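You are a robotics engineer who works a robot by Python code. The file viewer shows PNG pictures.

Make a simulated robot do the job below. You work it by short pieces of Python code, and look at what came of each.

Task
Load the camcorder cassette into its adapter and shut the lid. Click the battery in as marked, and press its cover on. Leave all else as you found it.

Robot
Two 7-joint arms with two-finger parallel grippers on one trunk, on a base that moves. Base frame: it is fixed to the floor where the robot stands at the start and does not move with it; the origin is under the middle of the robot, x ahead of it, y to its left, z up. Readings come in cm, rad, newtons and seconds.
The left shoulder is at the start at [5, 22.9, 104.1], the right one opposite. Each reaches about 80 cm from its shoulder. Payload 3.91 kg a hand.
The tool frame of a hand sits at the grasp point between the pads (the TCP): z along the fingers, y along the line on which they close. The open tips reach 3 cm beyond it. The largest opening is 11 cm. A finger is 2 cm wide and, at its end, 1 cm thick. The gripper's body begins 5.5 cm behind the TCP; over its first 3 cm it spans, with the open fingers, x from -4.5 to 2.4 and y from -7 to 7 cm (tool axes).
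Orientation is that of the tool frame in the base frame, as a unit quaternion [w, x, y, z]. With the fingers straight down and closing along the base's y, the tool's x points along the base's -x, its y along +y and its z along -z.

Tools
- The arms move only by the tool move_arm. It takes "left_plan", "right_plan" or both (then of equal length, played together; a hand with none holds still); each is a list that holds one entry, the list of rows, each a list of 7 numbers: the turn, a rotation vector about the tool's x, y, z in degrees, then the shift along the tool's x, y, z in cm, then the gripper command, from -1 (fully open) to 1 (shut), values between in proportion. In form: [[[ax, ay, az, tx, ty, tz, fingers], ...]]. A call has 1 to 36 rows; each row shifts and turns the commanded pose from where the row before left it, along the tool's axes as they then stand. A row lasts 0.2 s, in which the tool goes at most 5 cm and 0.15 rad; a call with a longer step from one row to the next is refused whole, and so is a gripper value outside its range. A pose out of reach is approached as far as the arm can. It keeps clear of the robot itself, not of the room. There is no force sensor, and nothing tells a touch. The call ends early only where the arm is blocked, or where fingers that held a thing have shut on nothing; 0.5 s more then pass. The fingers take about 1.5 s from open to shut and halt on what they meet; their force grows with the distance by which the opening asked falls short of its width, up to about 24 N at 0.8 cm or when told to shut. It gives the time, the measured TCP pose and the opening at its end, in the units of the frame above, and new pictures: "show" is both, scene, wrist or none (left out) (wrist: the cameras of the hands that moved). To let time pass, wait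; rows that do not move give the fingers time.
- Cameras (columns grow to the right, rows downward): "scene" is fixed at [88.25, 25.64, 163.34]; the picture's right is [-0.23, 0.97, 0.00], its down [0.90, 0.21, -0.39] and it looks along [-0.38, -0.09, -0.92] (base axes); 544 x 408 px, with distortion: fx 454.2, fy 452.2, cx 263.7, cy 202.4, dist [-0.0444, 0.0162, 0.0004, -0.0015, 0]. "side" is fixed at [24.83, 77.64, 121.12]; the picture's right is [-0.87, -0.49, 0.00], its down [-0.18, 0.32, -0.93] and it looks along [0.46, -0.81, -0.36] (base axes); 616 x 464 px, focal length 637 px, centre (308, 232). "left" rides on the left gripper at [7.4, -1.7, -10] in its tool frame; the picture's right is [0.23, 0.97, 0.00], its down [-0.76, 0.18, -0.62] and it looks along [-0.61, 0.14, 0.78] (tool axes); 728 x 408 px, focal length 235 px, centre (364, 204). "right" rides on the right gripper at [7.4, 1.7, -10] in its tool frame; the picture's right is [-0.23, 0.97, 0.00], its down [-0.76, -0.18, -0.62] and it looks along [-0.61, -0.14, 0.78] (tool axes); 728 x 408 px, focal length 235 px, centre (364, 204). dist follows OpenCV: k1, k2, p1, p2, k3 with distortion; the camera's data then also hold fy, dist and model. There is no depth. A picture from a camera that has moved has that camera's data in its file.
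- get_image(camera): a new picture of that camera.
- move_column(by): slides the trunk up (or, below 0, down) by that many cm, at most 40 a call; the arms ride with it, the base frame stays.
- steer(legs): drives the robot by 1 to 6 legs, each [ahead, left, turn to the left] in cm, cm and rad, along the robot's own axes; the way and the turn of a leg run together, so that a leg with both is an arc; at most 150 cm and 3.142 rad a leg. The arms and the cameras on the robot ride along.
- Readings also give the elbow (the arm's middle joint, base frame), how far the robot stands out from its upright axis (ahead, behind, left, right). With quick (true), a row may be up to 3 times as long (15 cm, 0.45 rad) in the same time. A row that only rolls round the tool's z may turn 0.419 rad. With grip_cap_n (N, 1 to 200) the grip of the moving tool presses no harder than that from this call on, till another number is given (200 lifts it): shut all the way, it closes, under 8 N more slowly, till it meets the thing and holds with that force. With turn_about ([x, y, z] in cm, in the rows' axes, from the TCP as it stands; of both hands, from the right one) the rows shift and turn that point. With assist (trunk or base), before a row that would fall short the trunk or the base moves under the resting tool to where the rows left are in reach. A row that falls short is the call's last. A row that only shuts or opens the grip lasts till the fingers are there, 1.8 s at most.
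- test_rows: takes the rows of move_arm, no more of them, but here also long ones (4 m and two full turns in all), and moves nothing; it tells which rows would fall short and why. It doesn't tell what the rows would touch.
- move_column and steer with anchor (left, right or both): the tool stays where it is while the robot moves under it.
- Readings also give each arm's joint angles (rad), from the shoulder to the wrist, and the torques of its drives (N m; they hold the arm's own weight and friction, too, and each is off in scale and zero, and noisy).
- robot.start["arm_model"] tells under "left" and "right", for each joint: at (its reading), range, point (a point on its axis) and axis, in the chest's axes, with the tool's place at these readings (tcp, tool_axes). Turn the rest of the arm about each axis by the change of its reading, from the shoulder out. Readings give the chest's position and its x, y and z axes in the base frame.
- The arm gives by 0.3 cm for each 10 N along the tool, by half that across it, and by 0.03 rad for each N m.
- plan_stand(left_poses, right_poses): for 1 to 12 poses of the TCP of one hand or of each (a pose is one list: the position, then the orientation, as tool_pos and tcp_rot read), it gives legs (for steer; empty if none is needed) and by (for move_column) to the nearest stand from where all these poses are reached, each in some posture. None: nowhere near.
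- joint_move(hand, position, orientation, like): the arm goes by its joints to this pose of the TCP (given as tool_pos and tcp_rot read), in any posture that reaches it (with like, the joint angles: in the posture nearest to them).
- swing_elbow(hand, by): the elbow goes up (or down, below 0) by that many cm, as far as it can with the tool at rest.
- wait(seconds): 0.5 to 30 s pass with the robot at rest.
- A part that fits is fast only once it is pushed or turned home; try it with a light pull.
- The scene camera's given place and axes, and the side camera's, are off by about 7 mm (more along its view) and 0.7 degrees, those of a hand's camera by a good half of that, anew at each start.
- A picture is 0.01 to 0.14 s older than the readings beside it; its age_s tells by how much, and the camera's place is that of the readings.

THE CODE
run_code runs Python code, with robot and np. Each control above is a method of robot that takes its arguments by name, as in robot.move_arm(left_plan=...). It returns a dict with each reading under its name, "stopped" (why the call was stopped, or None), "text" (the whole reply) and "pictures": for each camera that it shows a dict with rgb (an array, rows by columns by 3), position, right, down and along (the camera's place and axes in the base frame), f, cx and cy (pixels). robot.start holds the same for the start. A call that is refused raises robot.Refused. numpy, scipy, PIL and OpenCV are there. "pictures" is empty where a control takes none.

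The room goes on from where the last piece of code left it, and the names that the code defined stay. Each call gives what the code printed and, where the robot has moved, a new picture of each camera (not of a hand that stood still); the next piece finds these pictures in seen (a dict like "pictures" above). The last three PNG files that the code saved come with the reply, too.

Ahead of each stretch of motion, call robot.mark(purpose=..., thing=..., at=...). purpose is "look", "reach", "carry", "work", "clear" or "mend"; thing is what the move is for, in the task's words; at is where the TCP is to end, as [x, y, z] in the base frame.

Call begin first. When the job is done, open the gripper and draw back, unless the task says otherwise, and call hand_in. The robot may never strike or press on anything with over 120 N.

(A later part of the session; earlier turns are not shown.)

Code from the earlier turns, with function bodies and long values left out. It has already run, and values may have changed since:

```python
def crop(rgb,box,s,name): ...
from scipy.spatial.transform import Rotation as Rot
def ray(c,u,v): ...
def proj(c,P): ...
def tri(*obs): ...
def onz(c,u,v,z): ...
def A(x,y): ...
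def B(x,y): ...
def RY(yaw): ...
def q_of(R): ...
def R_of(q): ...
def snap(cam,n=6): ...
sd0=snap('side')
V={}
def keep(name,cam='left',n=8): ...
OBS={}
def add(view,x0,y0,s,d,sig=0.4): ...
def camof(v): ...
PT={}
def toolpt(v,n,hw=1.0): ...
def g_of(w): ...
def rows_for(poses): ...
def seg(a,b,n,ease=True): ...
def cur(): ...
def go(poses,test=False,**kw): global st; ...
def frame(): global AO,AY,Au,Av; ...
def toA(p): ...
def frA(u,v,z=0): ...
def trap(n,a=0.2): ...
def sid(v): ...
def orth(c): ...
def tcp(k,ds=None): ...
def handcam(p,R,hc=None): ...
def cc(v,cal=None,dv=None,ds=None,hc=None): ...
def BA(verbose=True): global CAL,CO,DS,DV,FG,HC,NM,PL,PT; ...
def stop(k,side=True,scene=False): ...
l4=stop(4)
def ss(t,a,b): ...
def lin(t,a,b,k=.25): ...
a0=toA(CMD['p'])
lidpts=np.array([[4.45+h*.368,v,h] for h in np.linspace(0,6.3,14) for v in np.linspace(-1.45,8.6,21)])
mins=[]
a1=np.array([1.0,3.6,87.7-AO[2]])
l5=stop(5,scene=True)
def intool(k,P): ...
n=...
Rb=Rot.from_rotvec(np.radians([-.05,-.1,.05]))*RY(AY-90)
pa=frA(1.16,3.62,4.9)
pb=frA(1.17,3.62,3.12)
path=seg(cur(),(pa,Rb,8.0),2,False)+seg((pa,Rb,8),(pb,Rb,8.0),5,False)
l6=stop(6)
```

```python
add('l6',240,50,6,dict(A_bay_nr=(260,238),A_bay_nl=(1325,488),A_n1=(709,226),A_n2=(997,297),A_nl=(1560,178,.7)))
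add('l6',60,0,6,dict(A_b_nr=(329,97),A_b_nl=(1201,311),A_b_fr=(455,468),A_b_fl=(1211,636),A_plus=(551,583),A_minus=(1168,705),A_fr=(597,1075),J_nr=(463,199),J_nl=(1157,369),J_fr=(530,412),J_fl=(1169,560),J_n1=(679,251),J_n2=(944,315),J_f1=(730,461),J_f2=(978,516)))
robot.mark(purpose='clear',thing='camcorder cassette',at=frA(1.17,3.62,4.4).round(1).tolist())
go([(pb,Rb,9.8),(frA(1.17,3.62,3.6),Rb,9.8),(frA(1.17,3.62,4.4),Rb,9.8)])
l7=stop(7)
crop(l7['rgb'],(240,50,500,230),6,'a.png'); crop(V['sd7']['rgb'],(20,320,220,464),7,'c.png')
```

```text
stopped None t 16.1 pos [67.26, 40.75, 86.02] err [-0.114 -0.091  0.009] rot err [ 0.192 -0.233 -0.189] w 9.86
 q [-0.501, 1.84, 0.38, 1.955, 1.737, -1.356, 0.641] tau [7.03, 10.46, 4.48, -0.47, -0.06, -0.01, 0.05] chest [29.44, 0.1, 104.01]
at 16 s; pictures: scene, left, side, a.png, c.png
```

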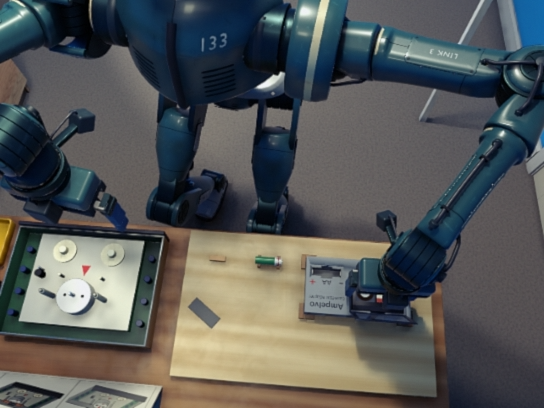

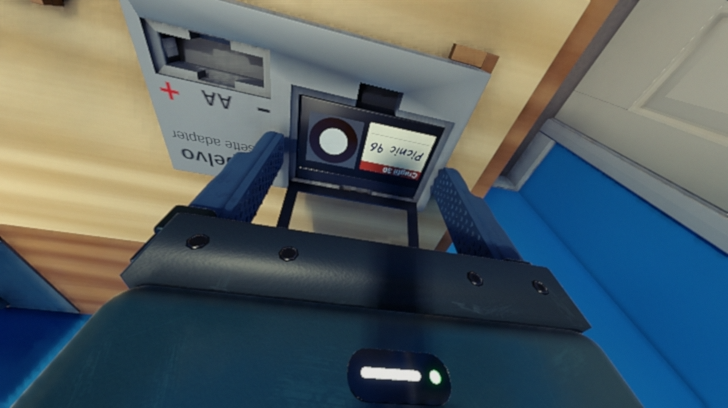

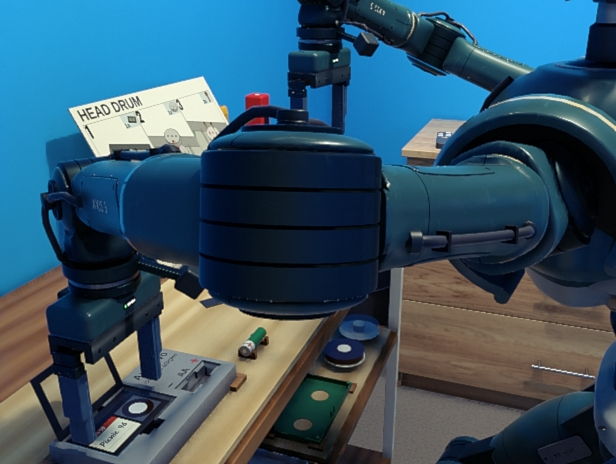

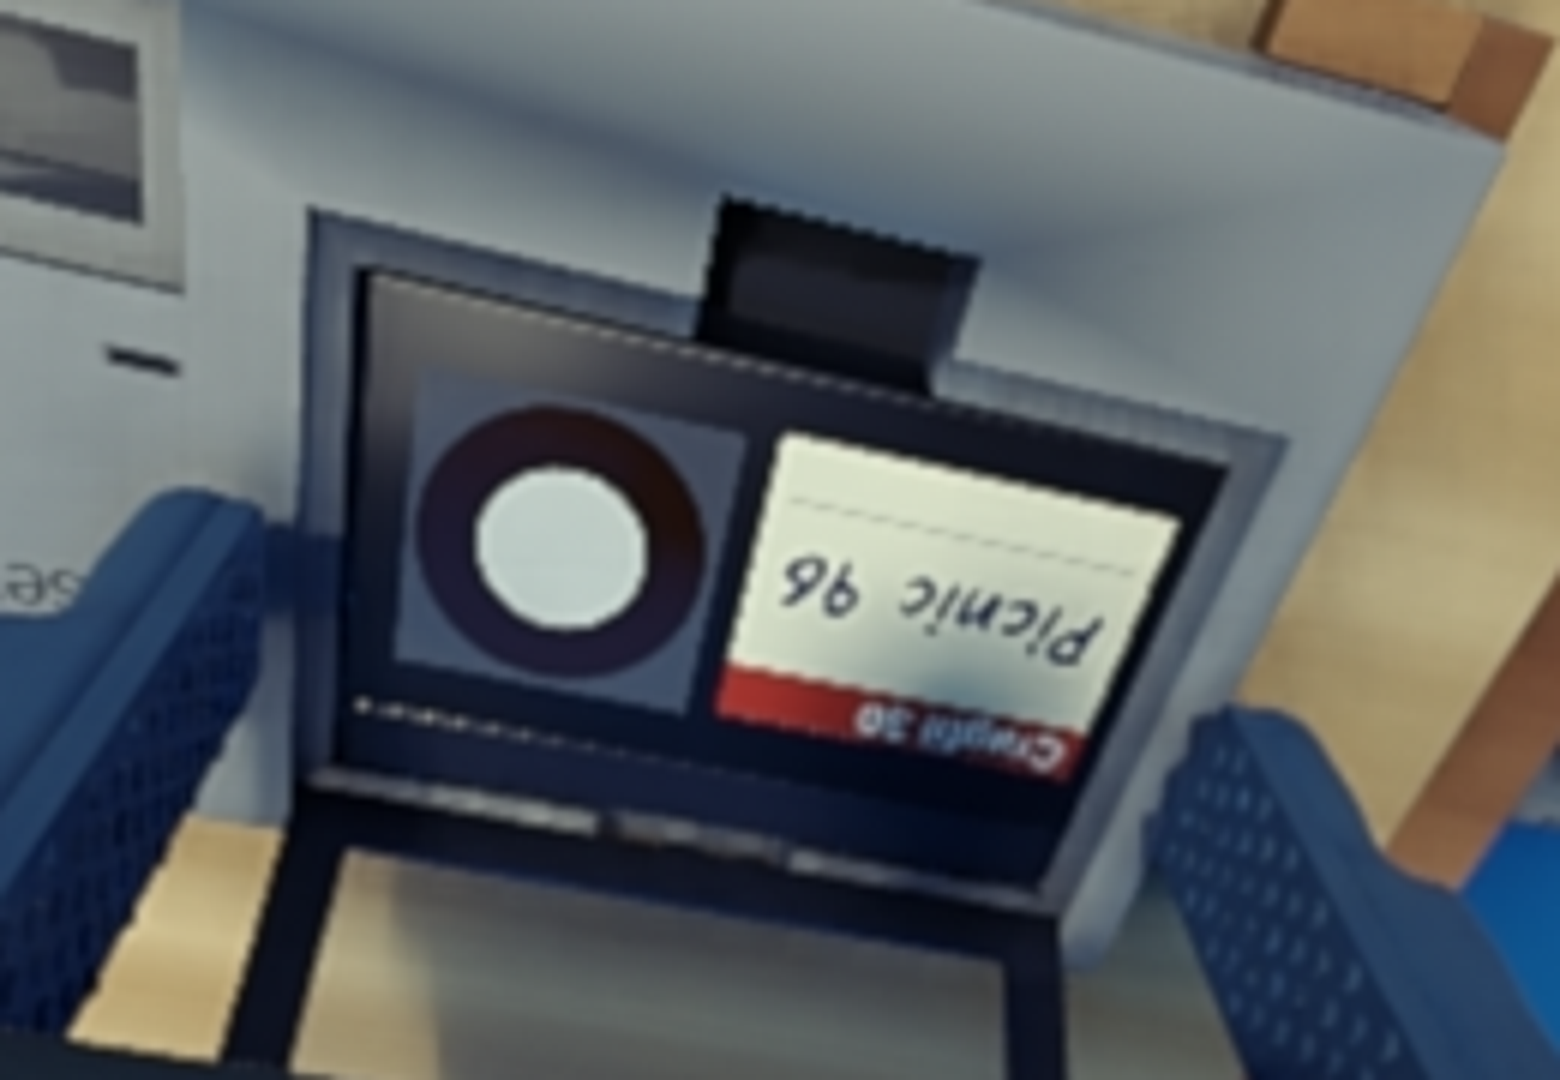

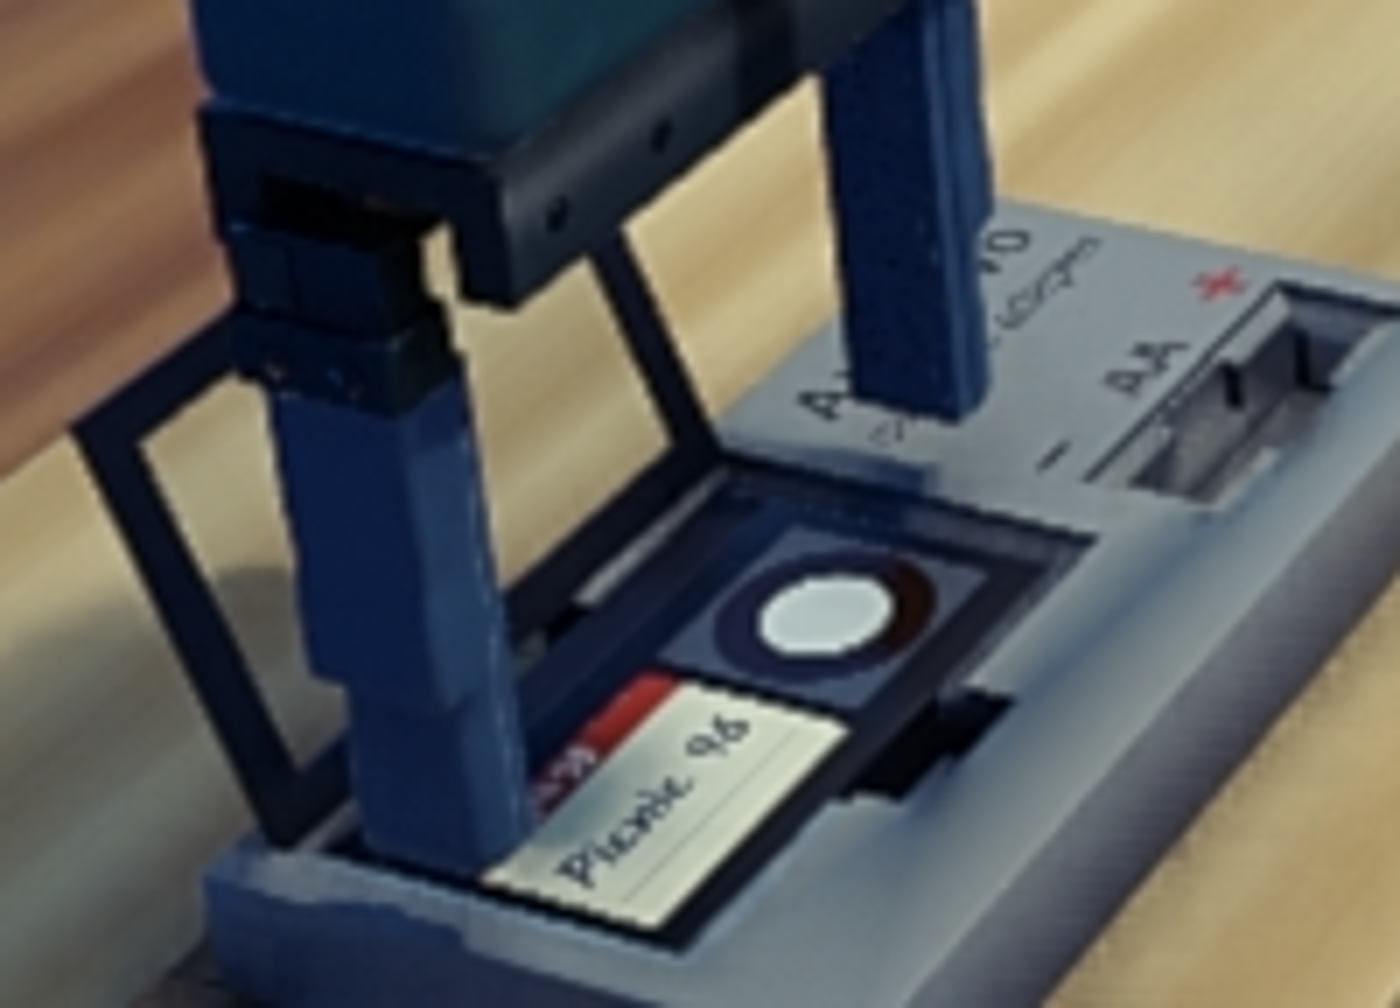

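```python
add('l7',240,50,6,dict(A_bay_nr=(306,205),A_bay_nl=(1293,440),A_n1=(721,194),A_n2=(984,259),A_nl=(1508,146,.6),A_minus=(142,360),A_b_fl=(185,295),s_reel=(561,550),s_l1=(713,715),s_l2=(784,431),s_l3=(1182,522),T_pm=(265,509),T_pp=(1230,706)))
add('sd7',20,320,7,dict(s_reel=(826,613),s_l1=(647,669),s_l2=(852,727),s_l3=(657,932),T_pm=(959,423),T_mm=(853,396)))
BA(False)
for n in PT:
    if n[0] in 'sJ' or n.startswith('A_b'): print(n,toA(PT[n]))
for n,o in (('s_reel',0),('s_l1',0),('s_l2',0),('s_l3',0)): print(n,toA(tri((cc('l7'),*OBS[('l7',n)][:2]),(cc('sd7'),*OBS[('sd7',n)][:2]))[0]))
print('hinge',[toA(onz(cc('l7'),240+x/6,50+y/6,AO[2]-.1)) for x,y in ((300,783),(1060,918))])
crop(l7['rgb'],(270,160,440,260),8,'a.png')
```

```text
l1 rms 0.26 [('w1', [0.3, -0.9])]
l2 rms 0.34 [('C_nr', [0.6, -0.9])]
l3 rms 0.37 [('A_plus', [1.5, -0.7])]
l4 rms 0.22 []
l5 rms 0.19 []
l6 rms 0.21 []
l7 rms 0.20 []
r0 rms 0.29 []
r1 rms 0.23 []
sc0 rms 0.23 []
sd0 rms 0.24 []
sd1 rms 0.31 []
sd2 rms 0.25 []
sd3 rms 0.22 []
sd7 rms 0.28 []
HC [-0.176 -0.062 -0.018 -0.317  0.009  0.505] [0.035 0.028 0.037 0.124 0.089 0.062] CO [-0.015  0.011 -0.006] FG [0.946 0.076]
{'A': (81.614, 0.039), 'B': (79.074, 0.082), 'C': (81.115, 0.04), 'J': (81.267, 0.057), 'K': (79.235, 0.057), 's': (81.41, 0.051)}
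4 [78.315 24.813 83.505] [ -0.31   -0.205 -81.358] (array([ 0.015,  0.043, -0.135]), array([-0.138,  0.044,  0.141]))
5 [67.263 40.756 87.753] [0.131 0.193 9.07 ] (array([ 0.038, -0.003,  0.053]), array([ 0.115,  0.202, -0.168]))
6 [67.325 40.867 84.731] [0.072 0.215 9.102] (array([-0.048,  0.027,  0.   ]), array([ 0.105,  0.319, -0.149]))
7 [67.312 40.773 86.06 ] [ 0.117 -0.331  9.089] (array([-0.062, -0.067,  0.049]), array([ 0.193, -0.22 , -0.162]))
AO [66.775 37.105 81.606] 99.19687742488435
A_b_fl [-1.152 -2.551  0.008]
A_b_fr [-1.168 -8.616  0.01 ]
A_b_nl [-3.652 -2.523  0.005]
A_b_nr [-3.652 -8.605  0.013]
A_bay_nl [-2.183  8.601  0.009]
A_bay_nr [-2.213 -1.429  0.011]
spin [ 0.871  1.487 -1.478]
J_f1 [-1.625 -6.609 -0.34 ]
J_f2 [-1.61  -4.602 -0.339]
J_fl [-1.619 -3.006 -0.339]
J_fr [-1.647 -8.144 -0.342]
J_n1 [-3.131 -6.61  -0.338]
J_n2 [-3.131 -4.653 -0.339]
J_nl [-3.115 -2.995 -0.338]
J_nr [-3.122 -8.134 -0.336]
s_l1 [ 2.434  3.407 -0.188]
s_l2 [-1.063  3.446 -0.197]
s_l3 [-1.039  7.93  -0.205]
s_reel [ 0.762  1.357 -0.194]
s_reel [ 0.758  1.362 -0.176]
s_l1 [ 2.402  3.415 -0.132]
s_l2 [-1.065  3.444 -0.208]
s_l3 [-1.036  7.933 -0.252]
hinge [array([ 4.427, -1.35 , -0.1  ]), array([ 4.444,  8.562, -0.1  ])]
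at 16 s; pictures: a.png
```

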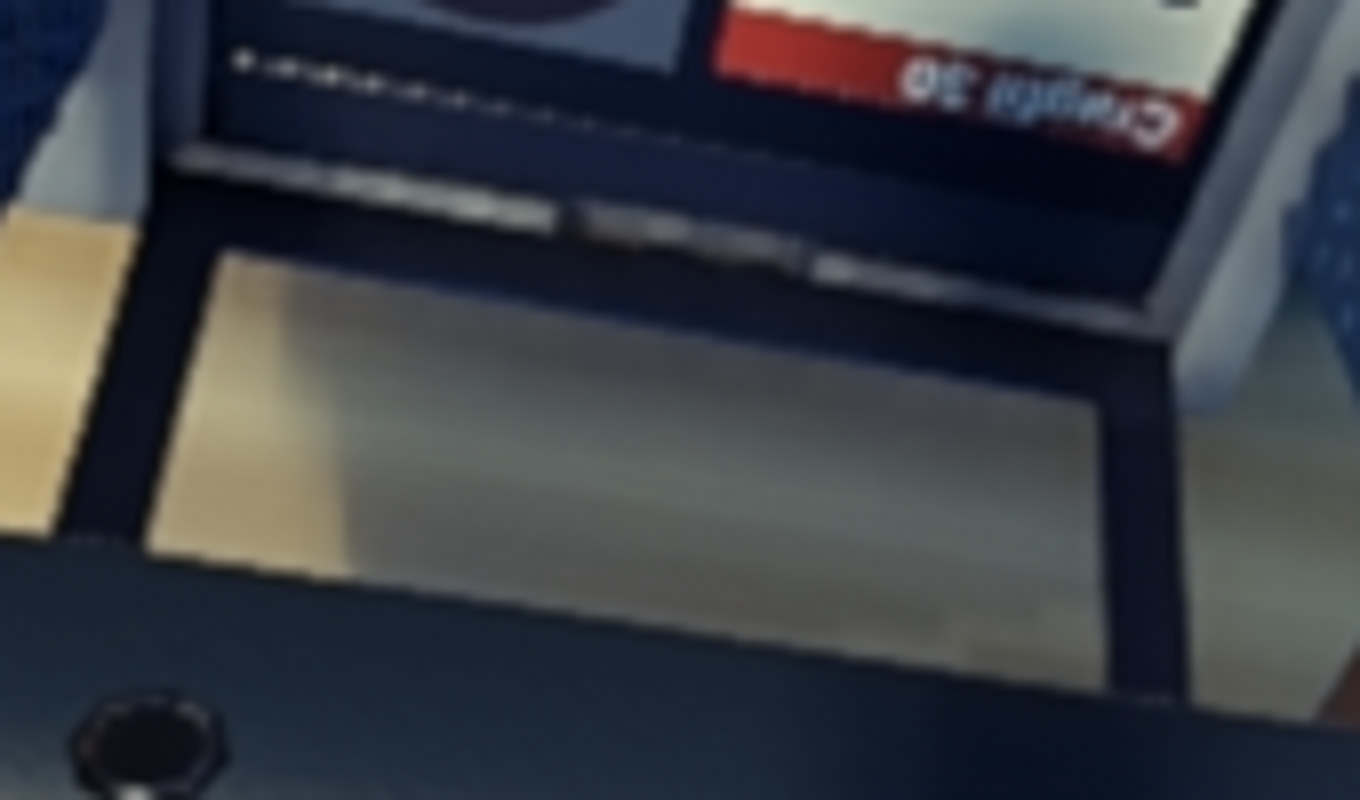

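```python
Ra=RY(AY-90)
pp=frA(1.15,3.6,3-.22-.35)
robot.mark(purpose='work',thing='camcorder cassette',at=pp.round(1).tolist())
path=[(frA(1.17,3.6,z),Ra,4.0) for z in (4.35,4.2,3.9,3.4,2.9,2.6)]+[(pp,Ra,4.0)]
go(path)
l8=stop(8)
crop(l8['rgb'],(240,50,520,230),5.5,'a.png'); crop(V['sd8']['rgb'],(20,320,220,464),7,'c.png')
```

```text
stopped None t 18.2 pos [67.2, 40.75, 84.39] err [-0.134 -0.093  0.354] rot err [ 0.028 -0.343 -0.25 ] w 4.54
 q [-0.541, 1.841, 0.367, 1.953, 1.719, -1.309, 0.641] tau [4.03, 8.49, 1.82, 0.21, 0.01, -0.12, 0.12] chest [29.23, -0.12, 104.0]
at 18 s; pictures: scene, left, side, a.png, c.png
```

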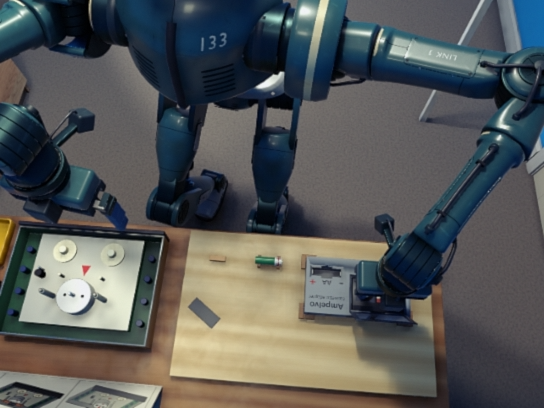

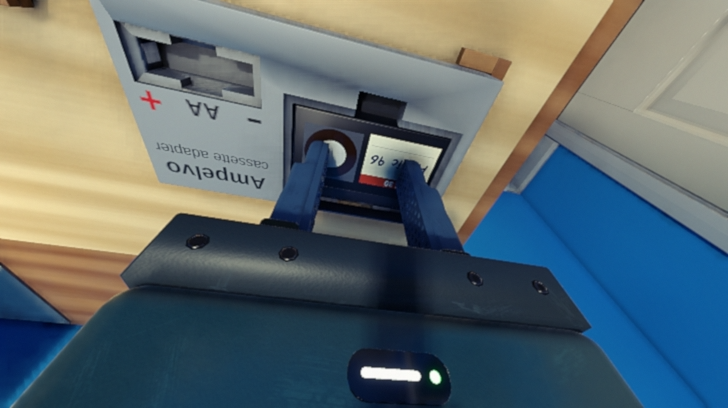

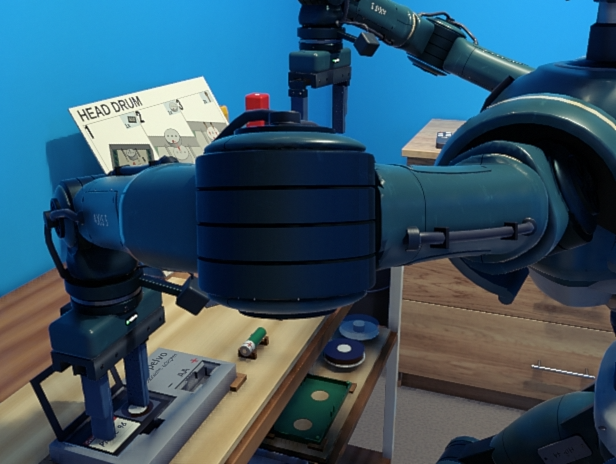

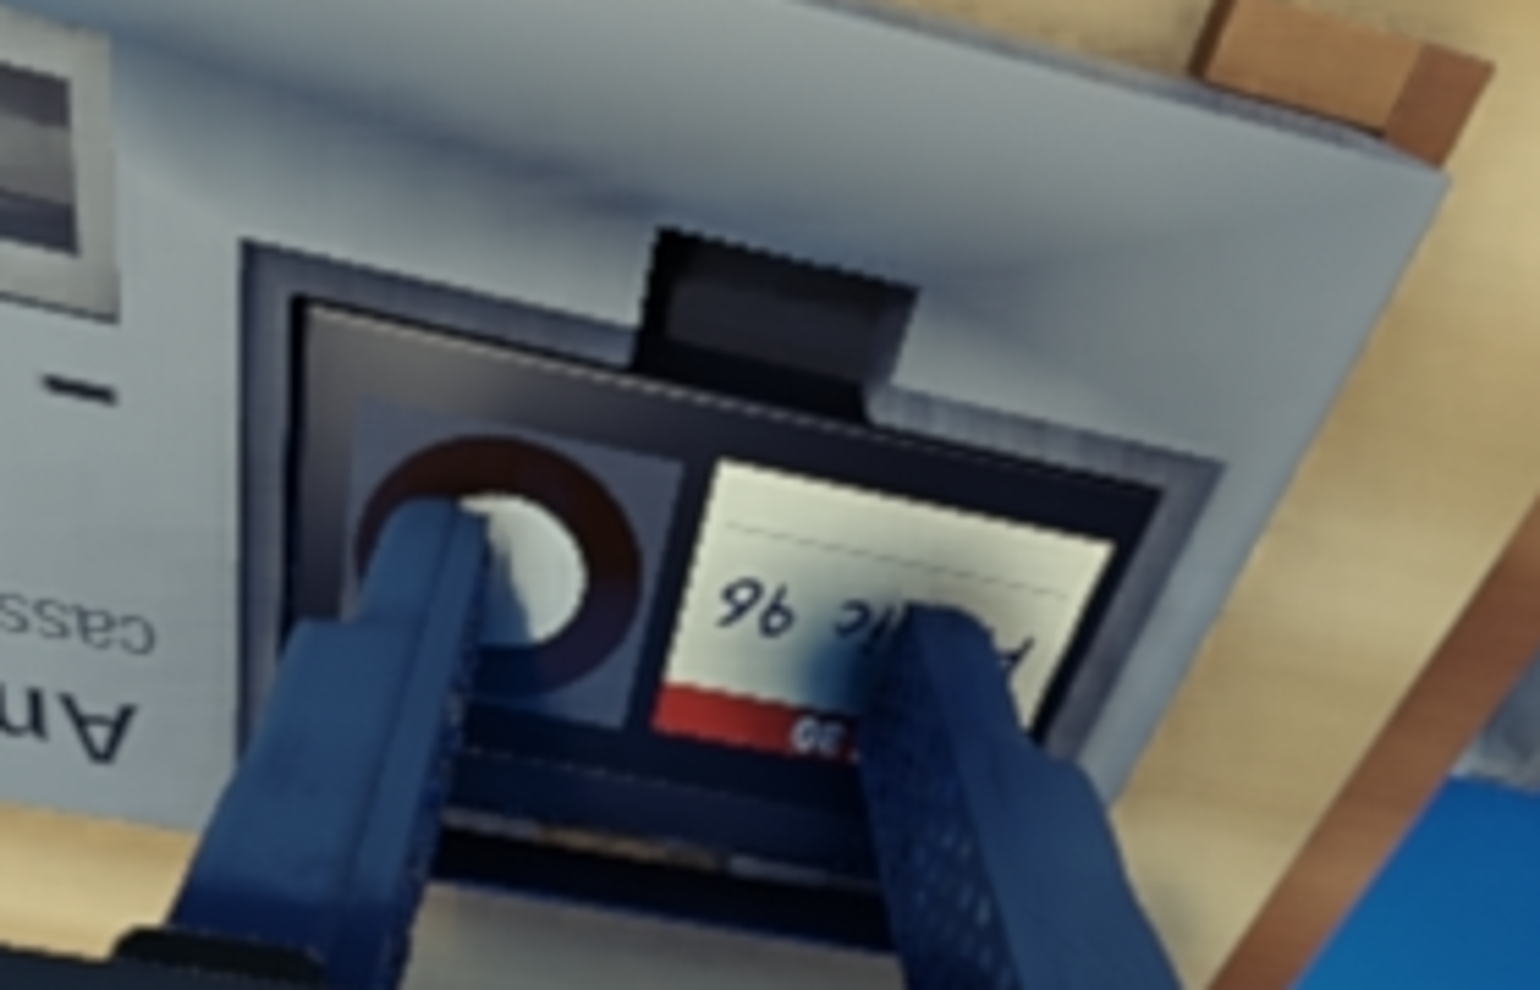

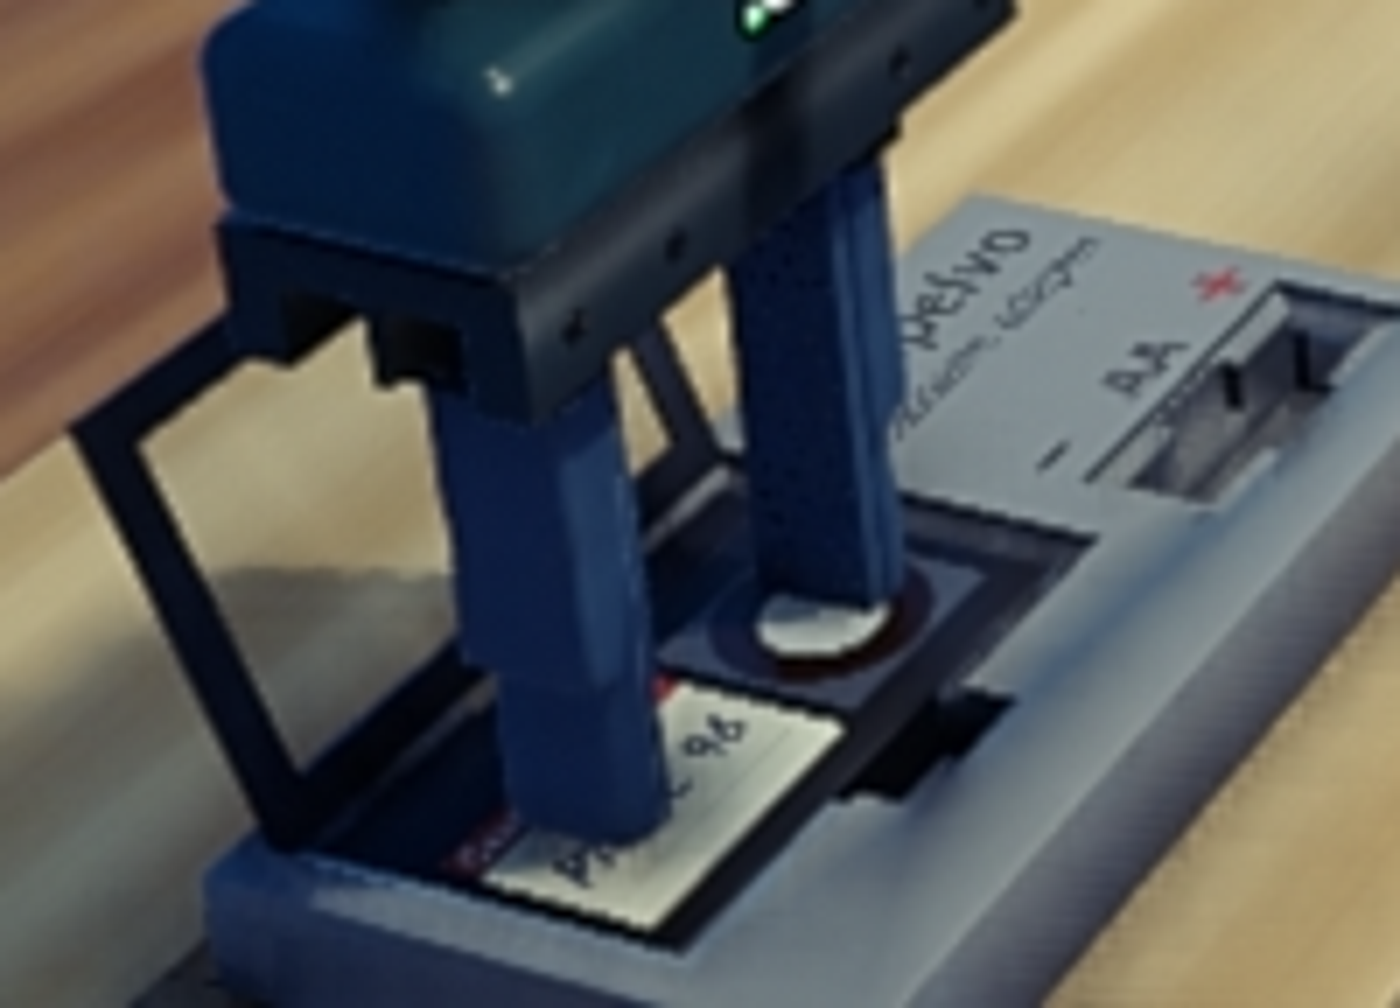

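```python
V['l8']['cmd']=None
add('l8',240,50,5.5,dict(A_bay_nr=(239,236),A_bay_nl=(1229,465),A_n1=(658,225),A_n2=(922,289),A_nl=(1452,176,.6),A_minus=(80,390),A_b_fl=(120,323),s_l1=(651,728),s_l2=(719,459),s_l3=(1114,545),T_pm=(489,517),T_pp=(905,603)))
from scipy.interpolate import CubicSpline, PchipInterpolator
def spl(pts,n,a=0.25,pchip=True):
    pts=np.array(pts,float); d=np.r_[0,np.cumsum(np.linalg.norm(np.diff(pts,axis=0),axis=1))]
    f=(PchipInterpolator if pchip else CubicSpline)(d/d[-1],pts); return f(trap(n,a))
W=spl([(1.15,-.57),(1.2,1.2),(3.0,5.8),(5.6,7.5),(8.2,7.3),(8.7,5.5)],10)
print(W)
robot.mark(purpose='reach',thing='adapter lid',at=frA(8.7,3.6,8.5).round(1).tolist())
go([(frA(u,3.6,h+3),Ra,4.0) for u,h in W])
l9=stop(9)
```

```text
[[1.157 0.049]
 [1.209 1.343]
 [1.588 3.101]
 [2.33  4.773]
 [3.26  6.109]
 [4.728 7.267]
 [6.484 7.48 ]
 [8.179 7.307]
 [8.63  6.299]
 [8.7   5.5  ]]
stopped None t 20.6 pos [74.64, 41.99, 90.07] err [-0.147 -0.059 -0.036] rot err [-0.123  0.105 -0.022] w 4.06
 q [-0.703, 2.093, 0.539, 1.62, 1.96, -1.333, 0.471] tau [9.37, 8.66, 4.45, -1.49, -0.07, 0.05, 0.11] chest [29.34, -0.0, 104.01]
at 21 s; pictures: scene, left, side
```

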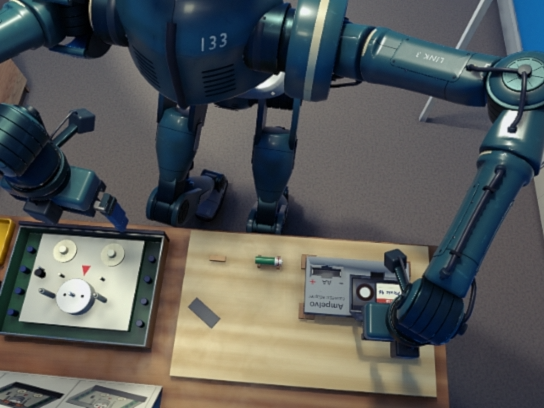

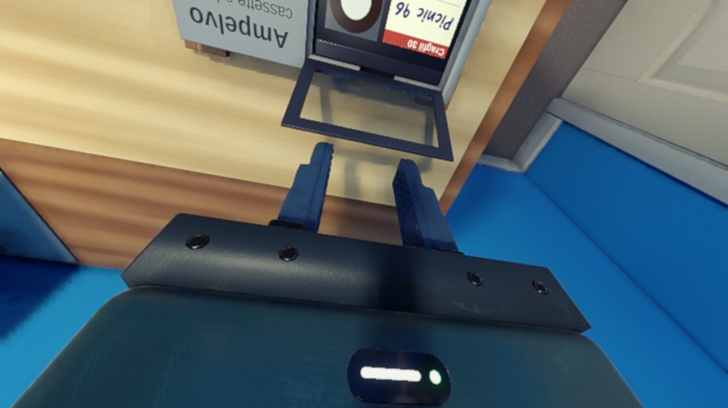

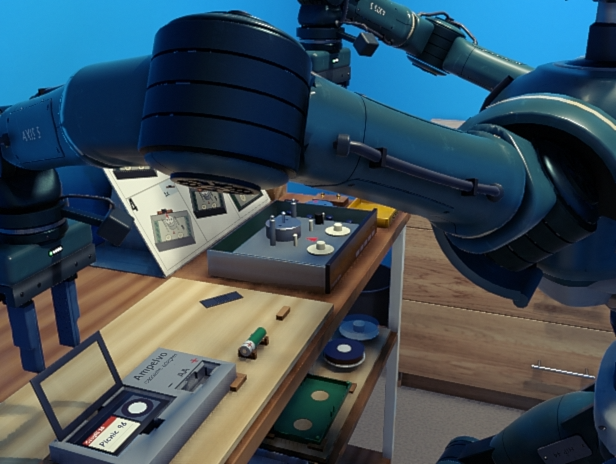

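```python
pts=[(7.7,5.5)]+[(4.55-r*np.cos(np.radians(a)),-0.05+r*np.sin(np.radians(a))) for a,r in ((108,5.7),(90,5.6),(70,5.65),(50,5.75),(30,5.85),(12,5.95))]
W=list(spl(pts,10,.2))+[(-1.4,.55),(-1.42,0.05),(-1.42,-.3),(-1.42,-.55)]
print(np.array(W))
robot.mark(purpose='work',thing='adapter lid',at=frA(-.42,3.6,3).round(1).tolist())
go([(frA(u+1.05,3.6,h+3),Ra,4.0) for u,h in W])
l10=stop(10); l10['cmd']=None
crop(l10['rgb'],(220,50,520,240),5,'a.png'); crop(V['sd10']['rgb'],(20,320,220,464),7,'c.png')
```

```text
[[ 7.192  5.424]
 [ 6.049  5.382]
 [ 4.78   5.542]
 [ 3.504  5.448]
 [ 2.276  5.155]
 [ 1.129  4.547]
 [ 0.156  3.736]
 [-0.612  2.717]
 [-1.107  1.686]
 [-1.27   1.187]
 [-1.4    0.55 ]
 [-1.42   0.05 ]
 [-1.42  -0.3  ]
 [-1.42  -0.55 ]]
stopped None t 23.6 pos [65.71, 40.54, 84.62] err [-0.124 -0.06   0.564] rot err [ 0.028 -0.343 -0.136] w 4.06
 q [-0.468, 1.768, 0.34, 2.009, 1.674, -1.372, 0.665] tau [2.99, 9.66, 1.99, -0.74, -0.43, 0.57, 0.01] chest [29.25, -0.07, 104.02]
at 24 s; pictures: scene, left, side, a.png, c.png
```

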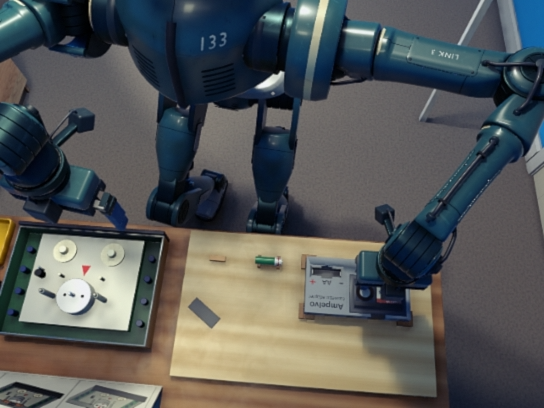

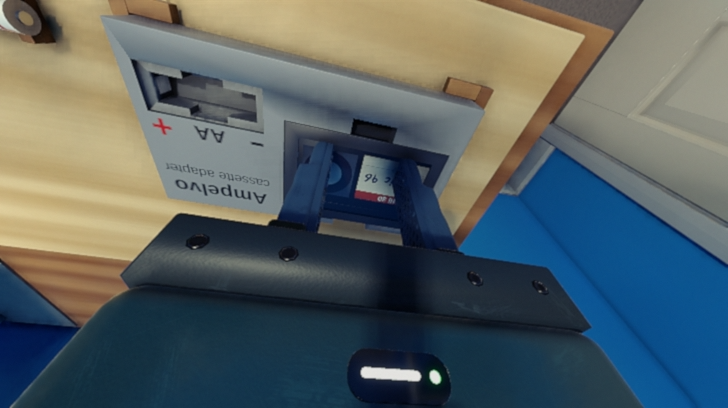

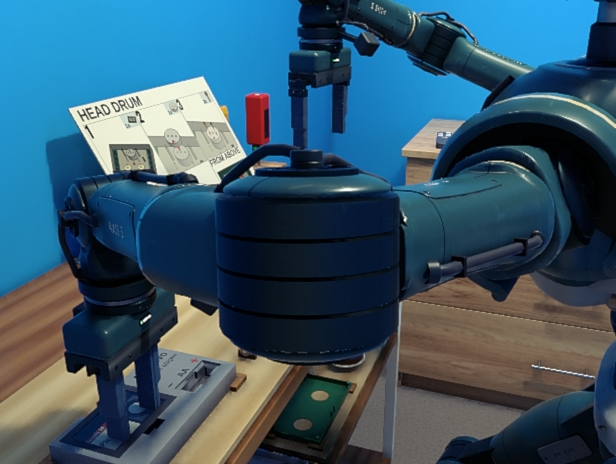

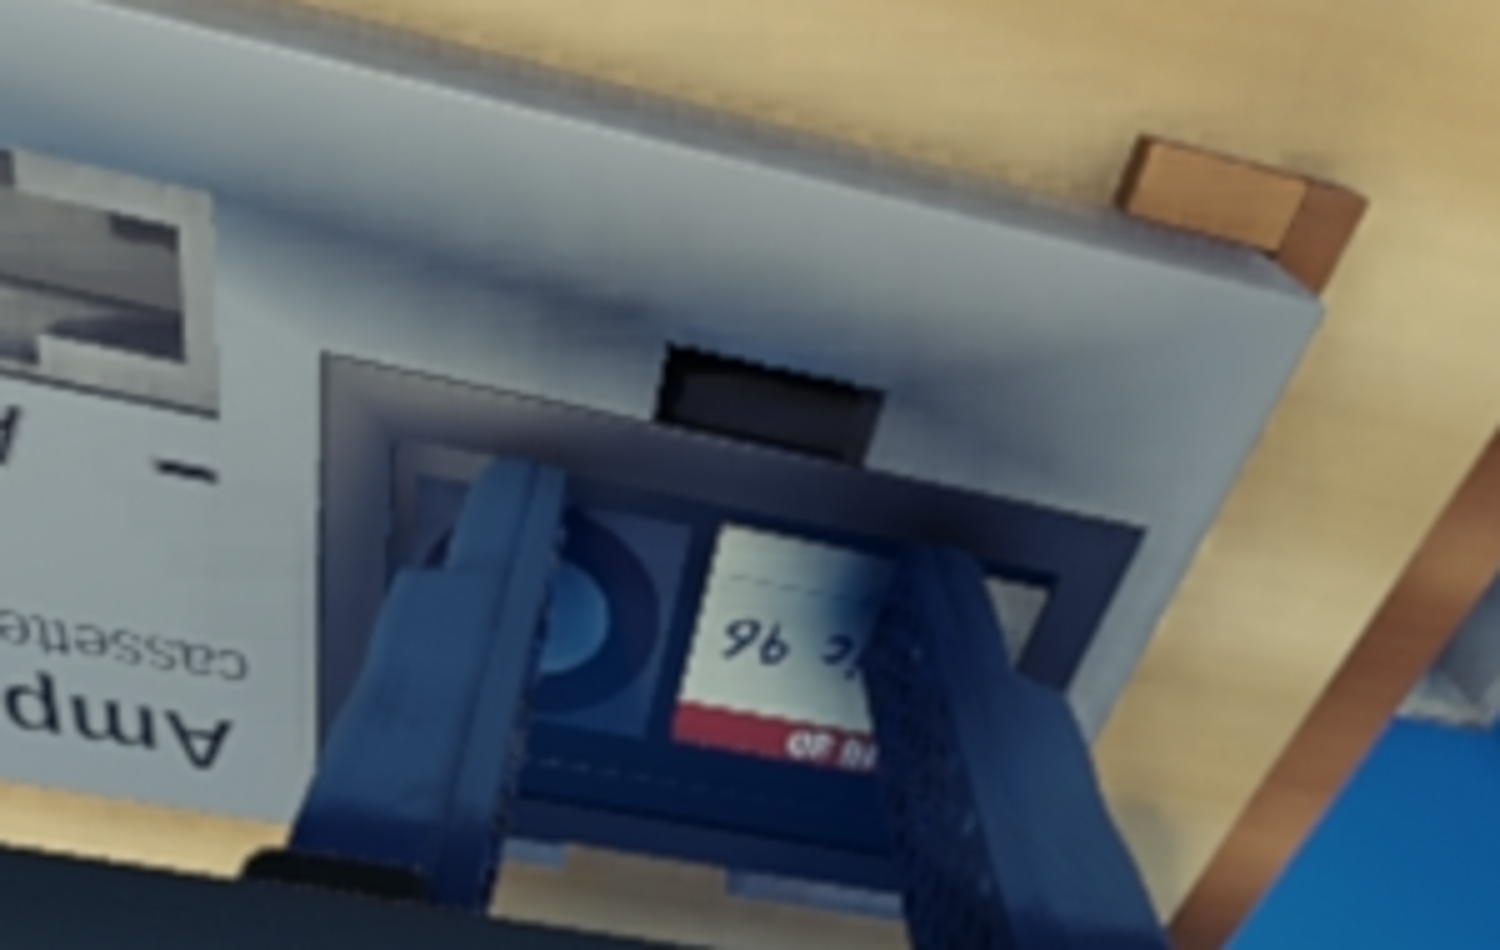

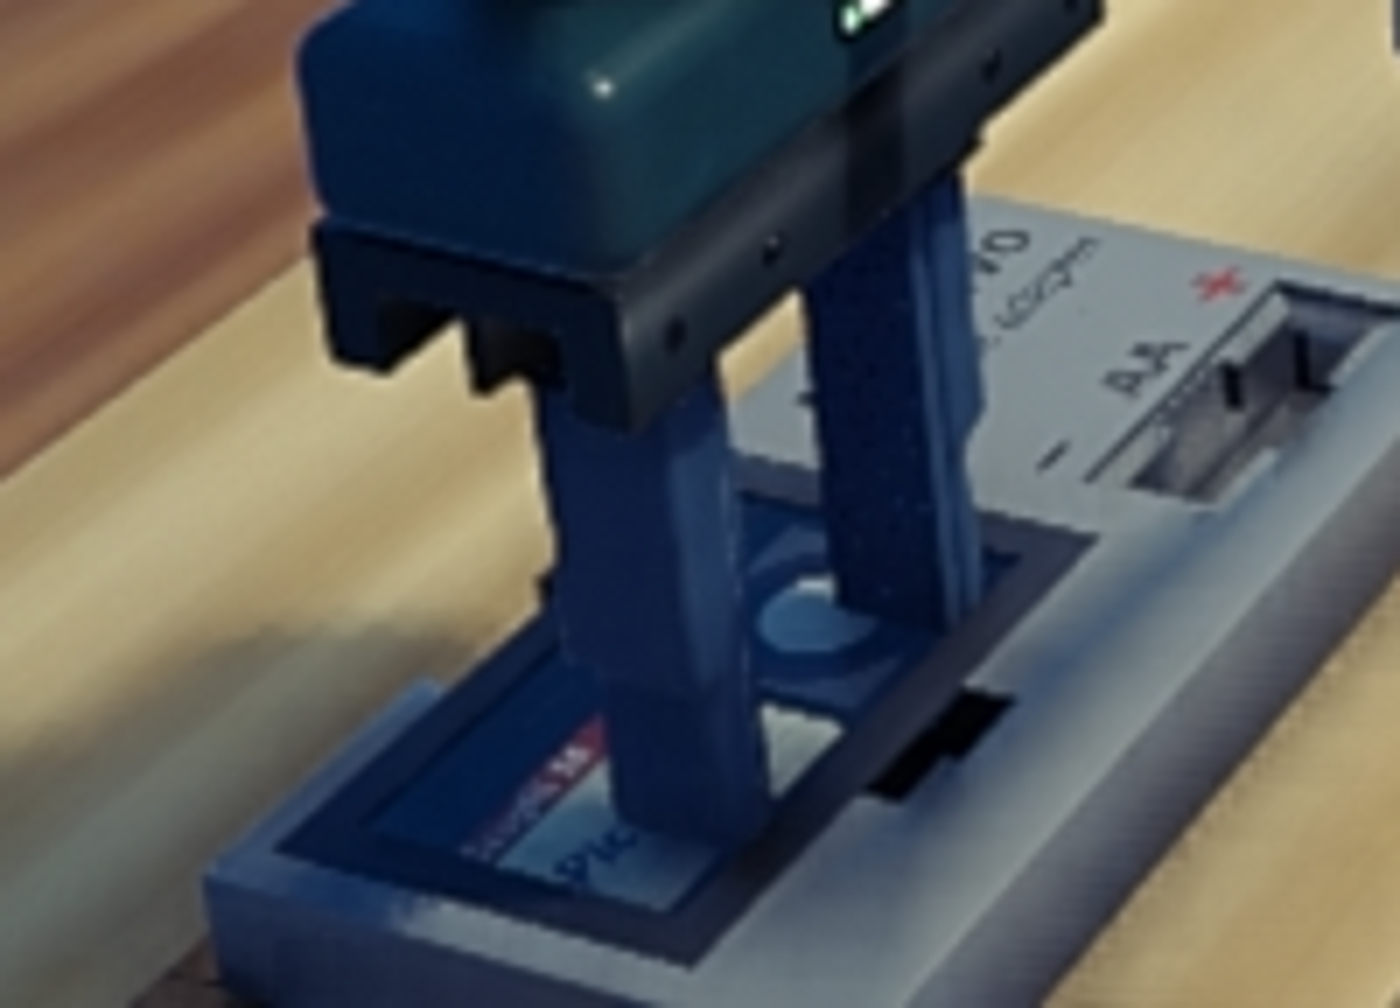

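```python
add('l10',220,50,5,dict(A_bay_nr=(320,349),A_n1=(666,340),A_n2=(891,393),A_nl=(1326,311,.6),A_minus=(186,470),A_b_fl=(220,418),A_b_nl=(214,191),T_pm=(567,472)))
crop(l10['rgb'],(0,0,280,210),5,'a.png'); crop(l4['rgb'],(90,95,210,210),10,'b.png'); crop(sd0['rgb'],(225,315,285,370),20,'c.png')
```

```text
at 24 s; pictures: a.png, b.png, c.png
```

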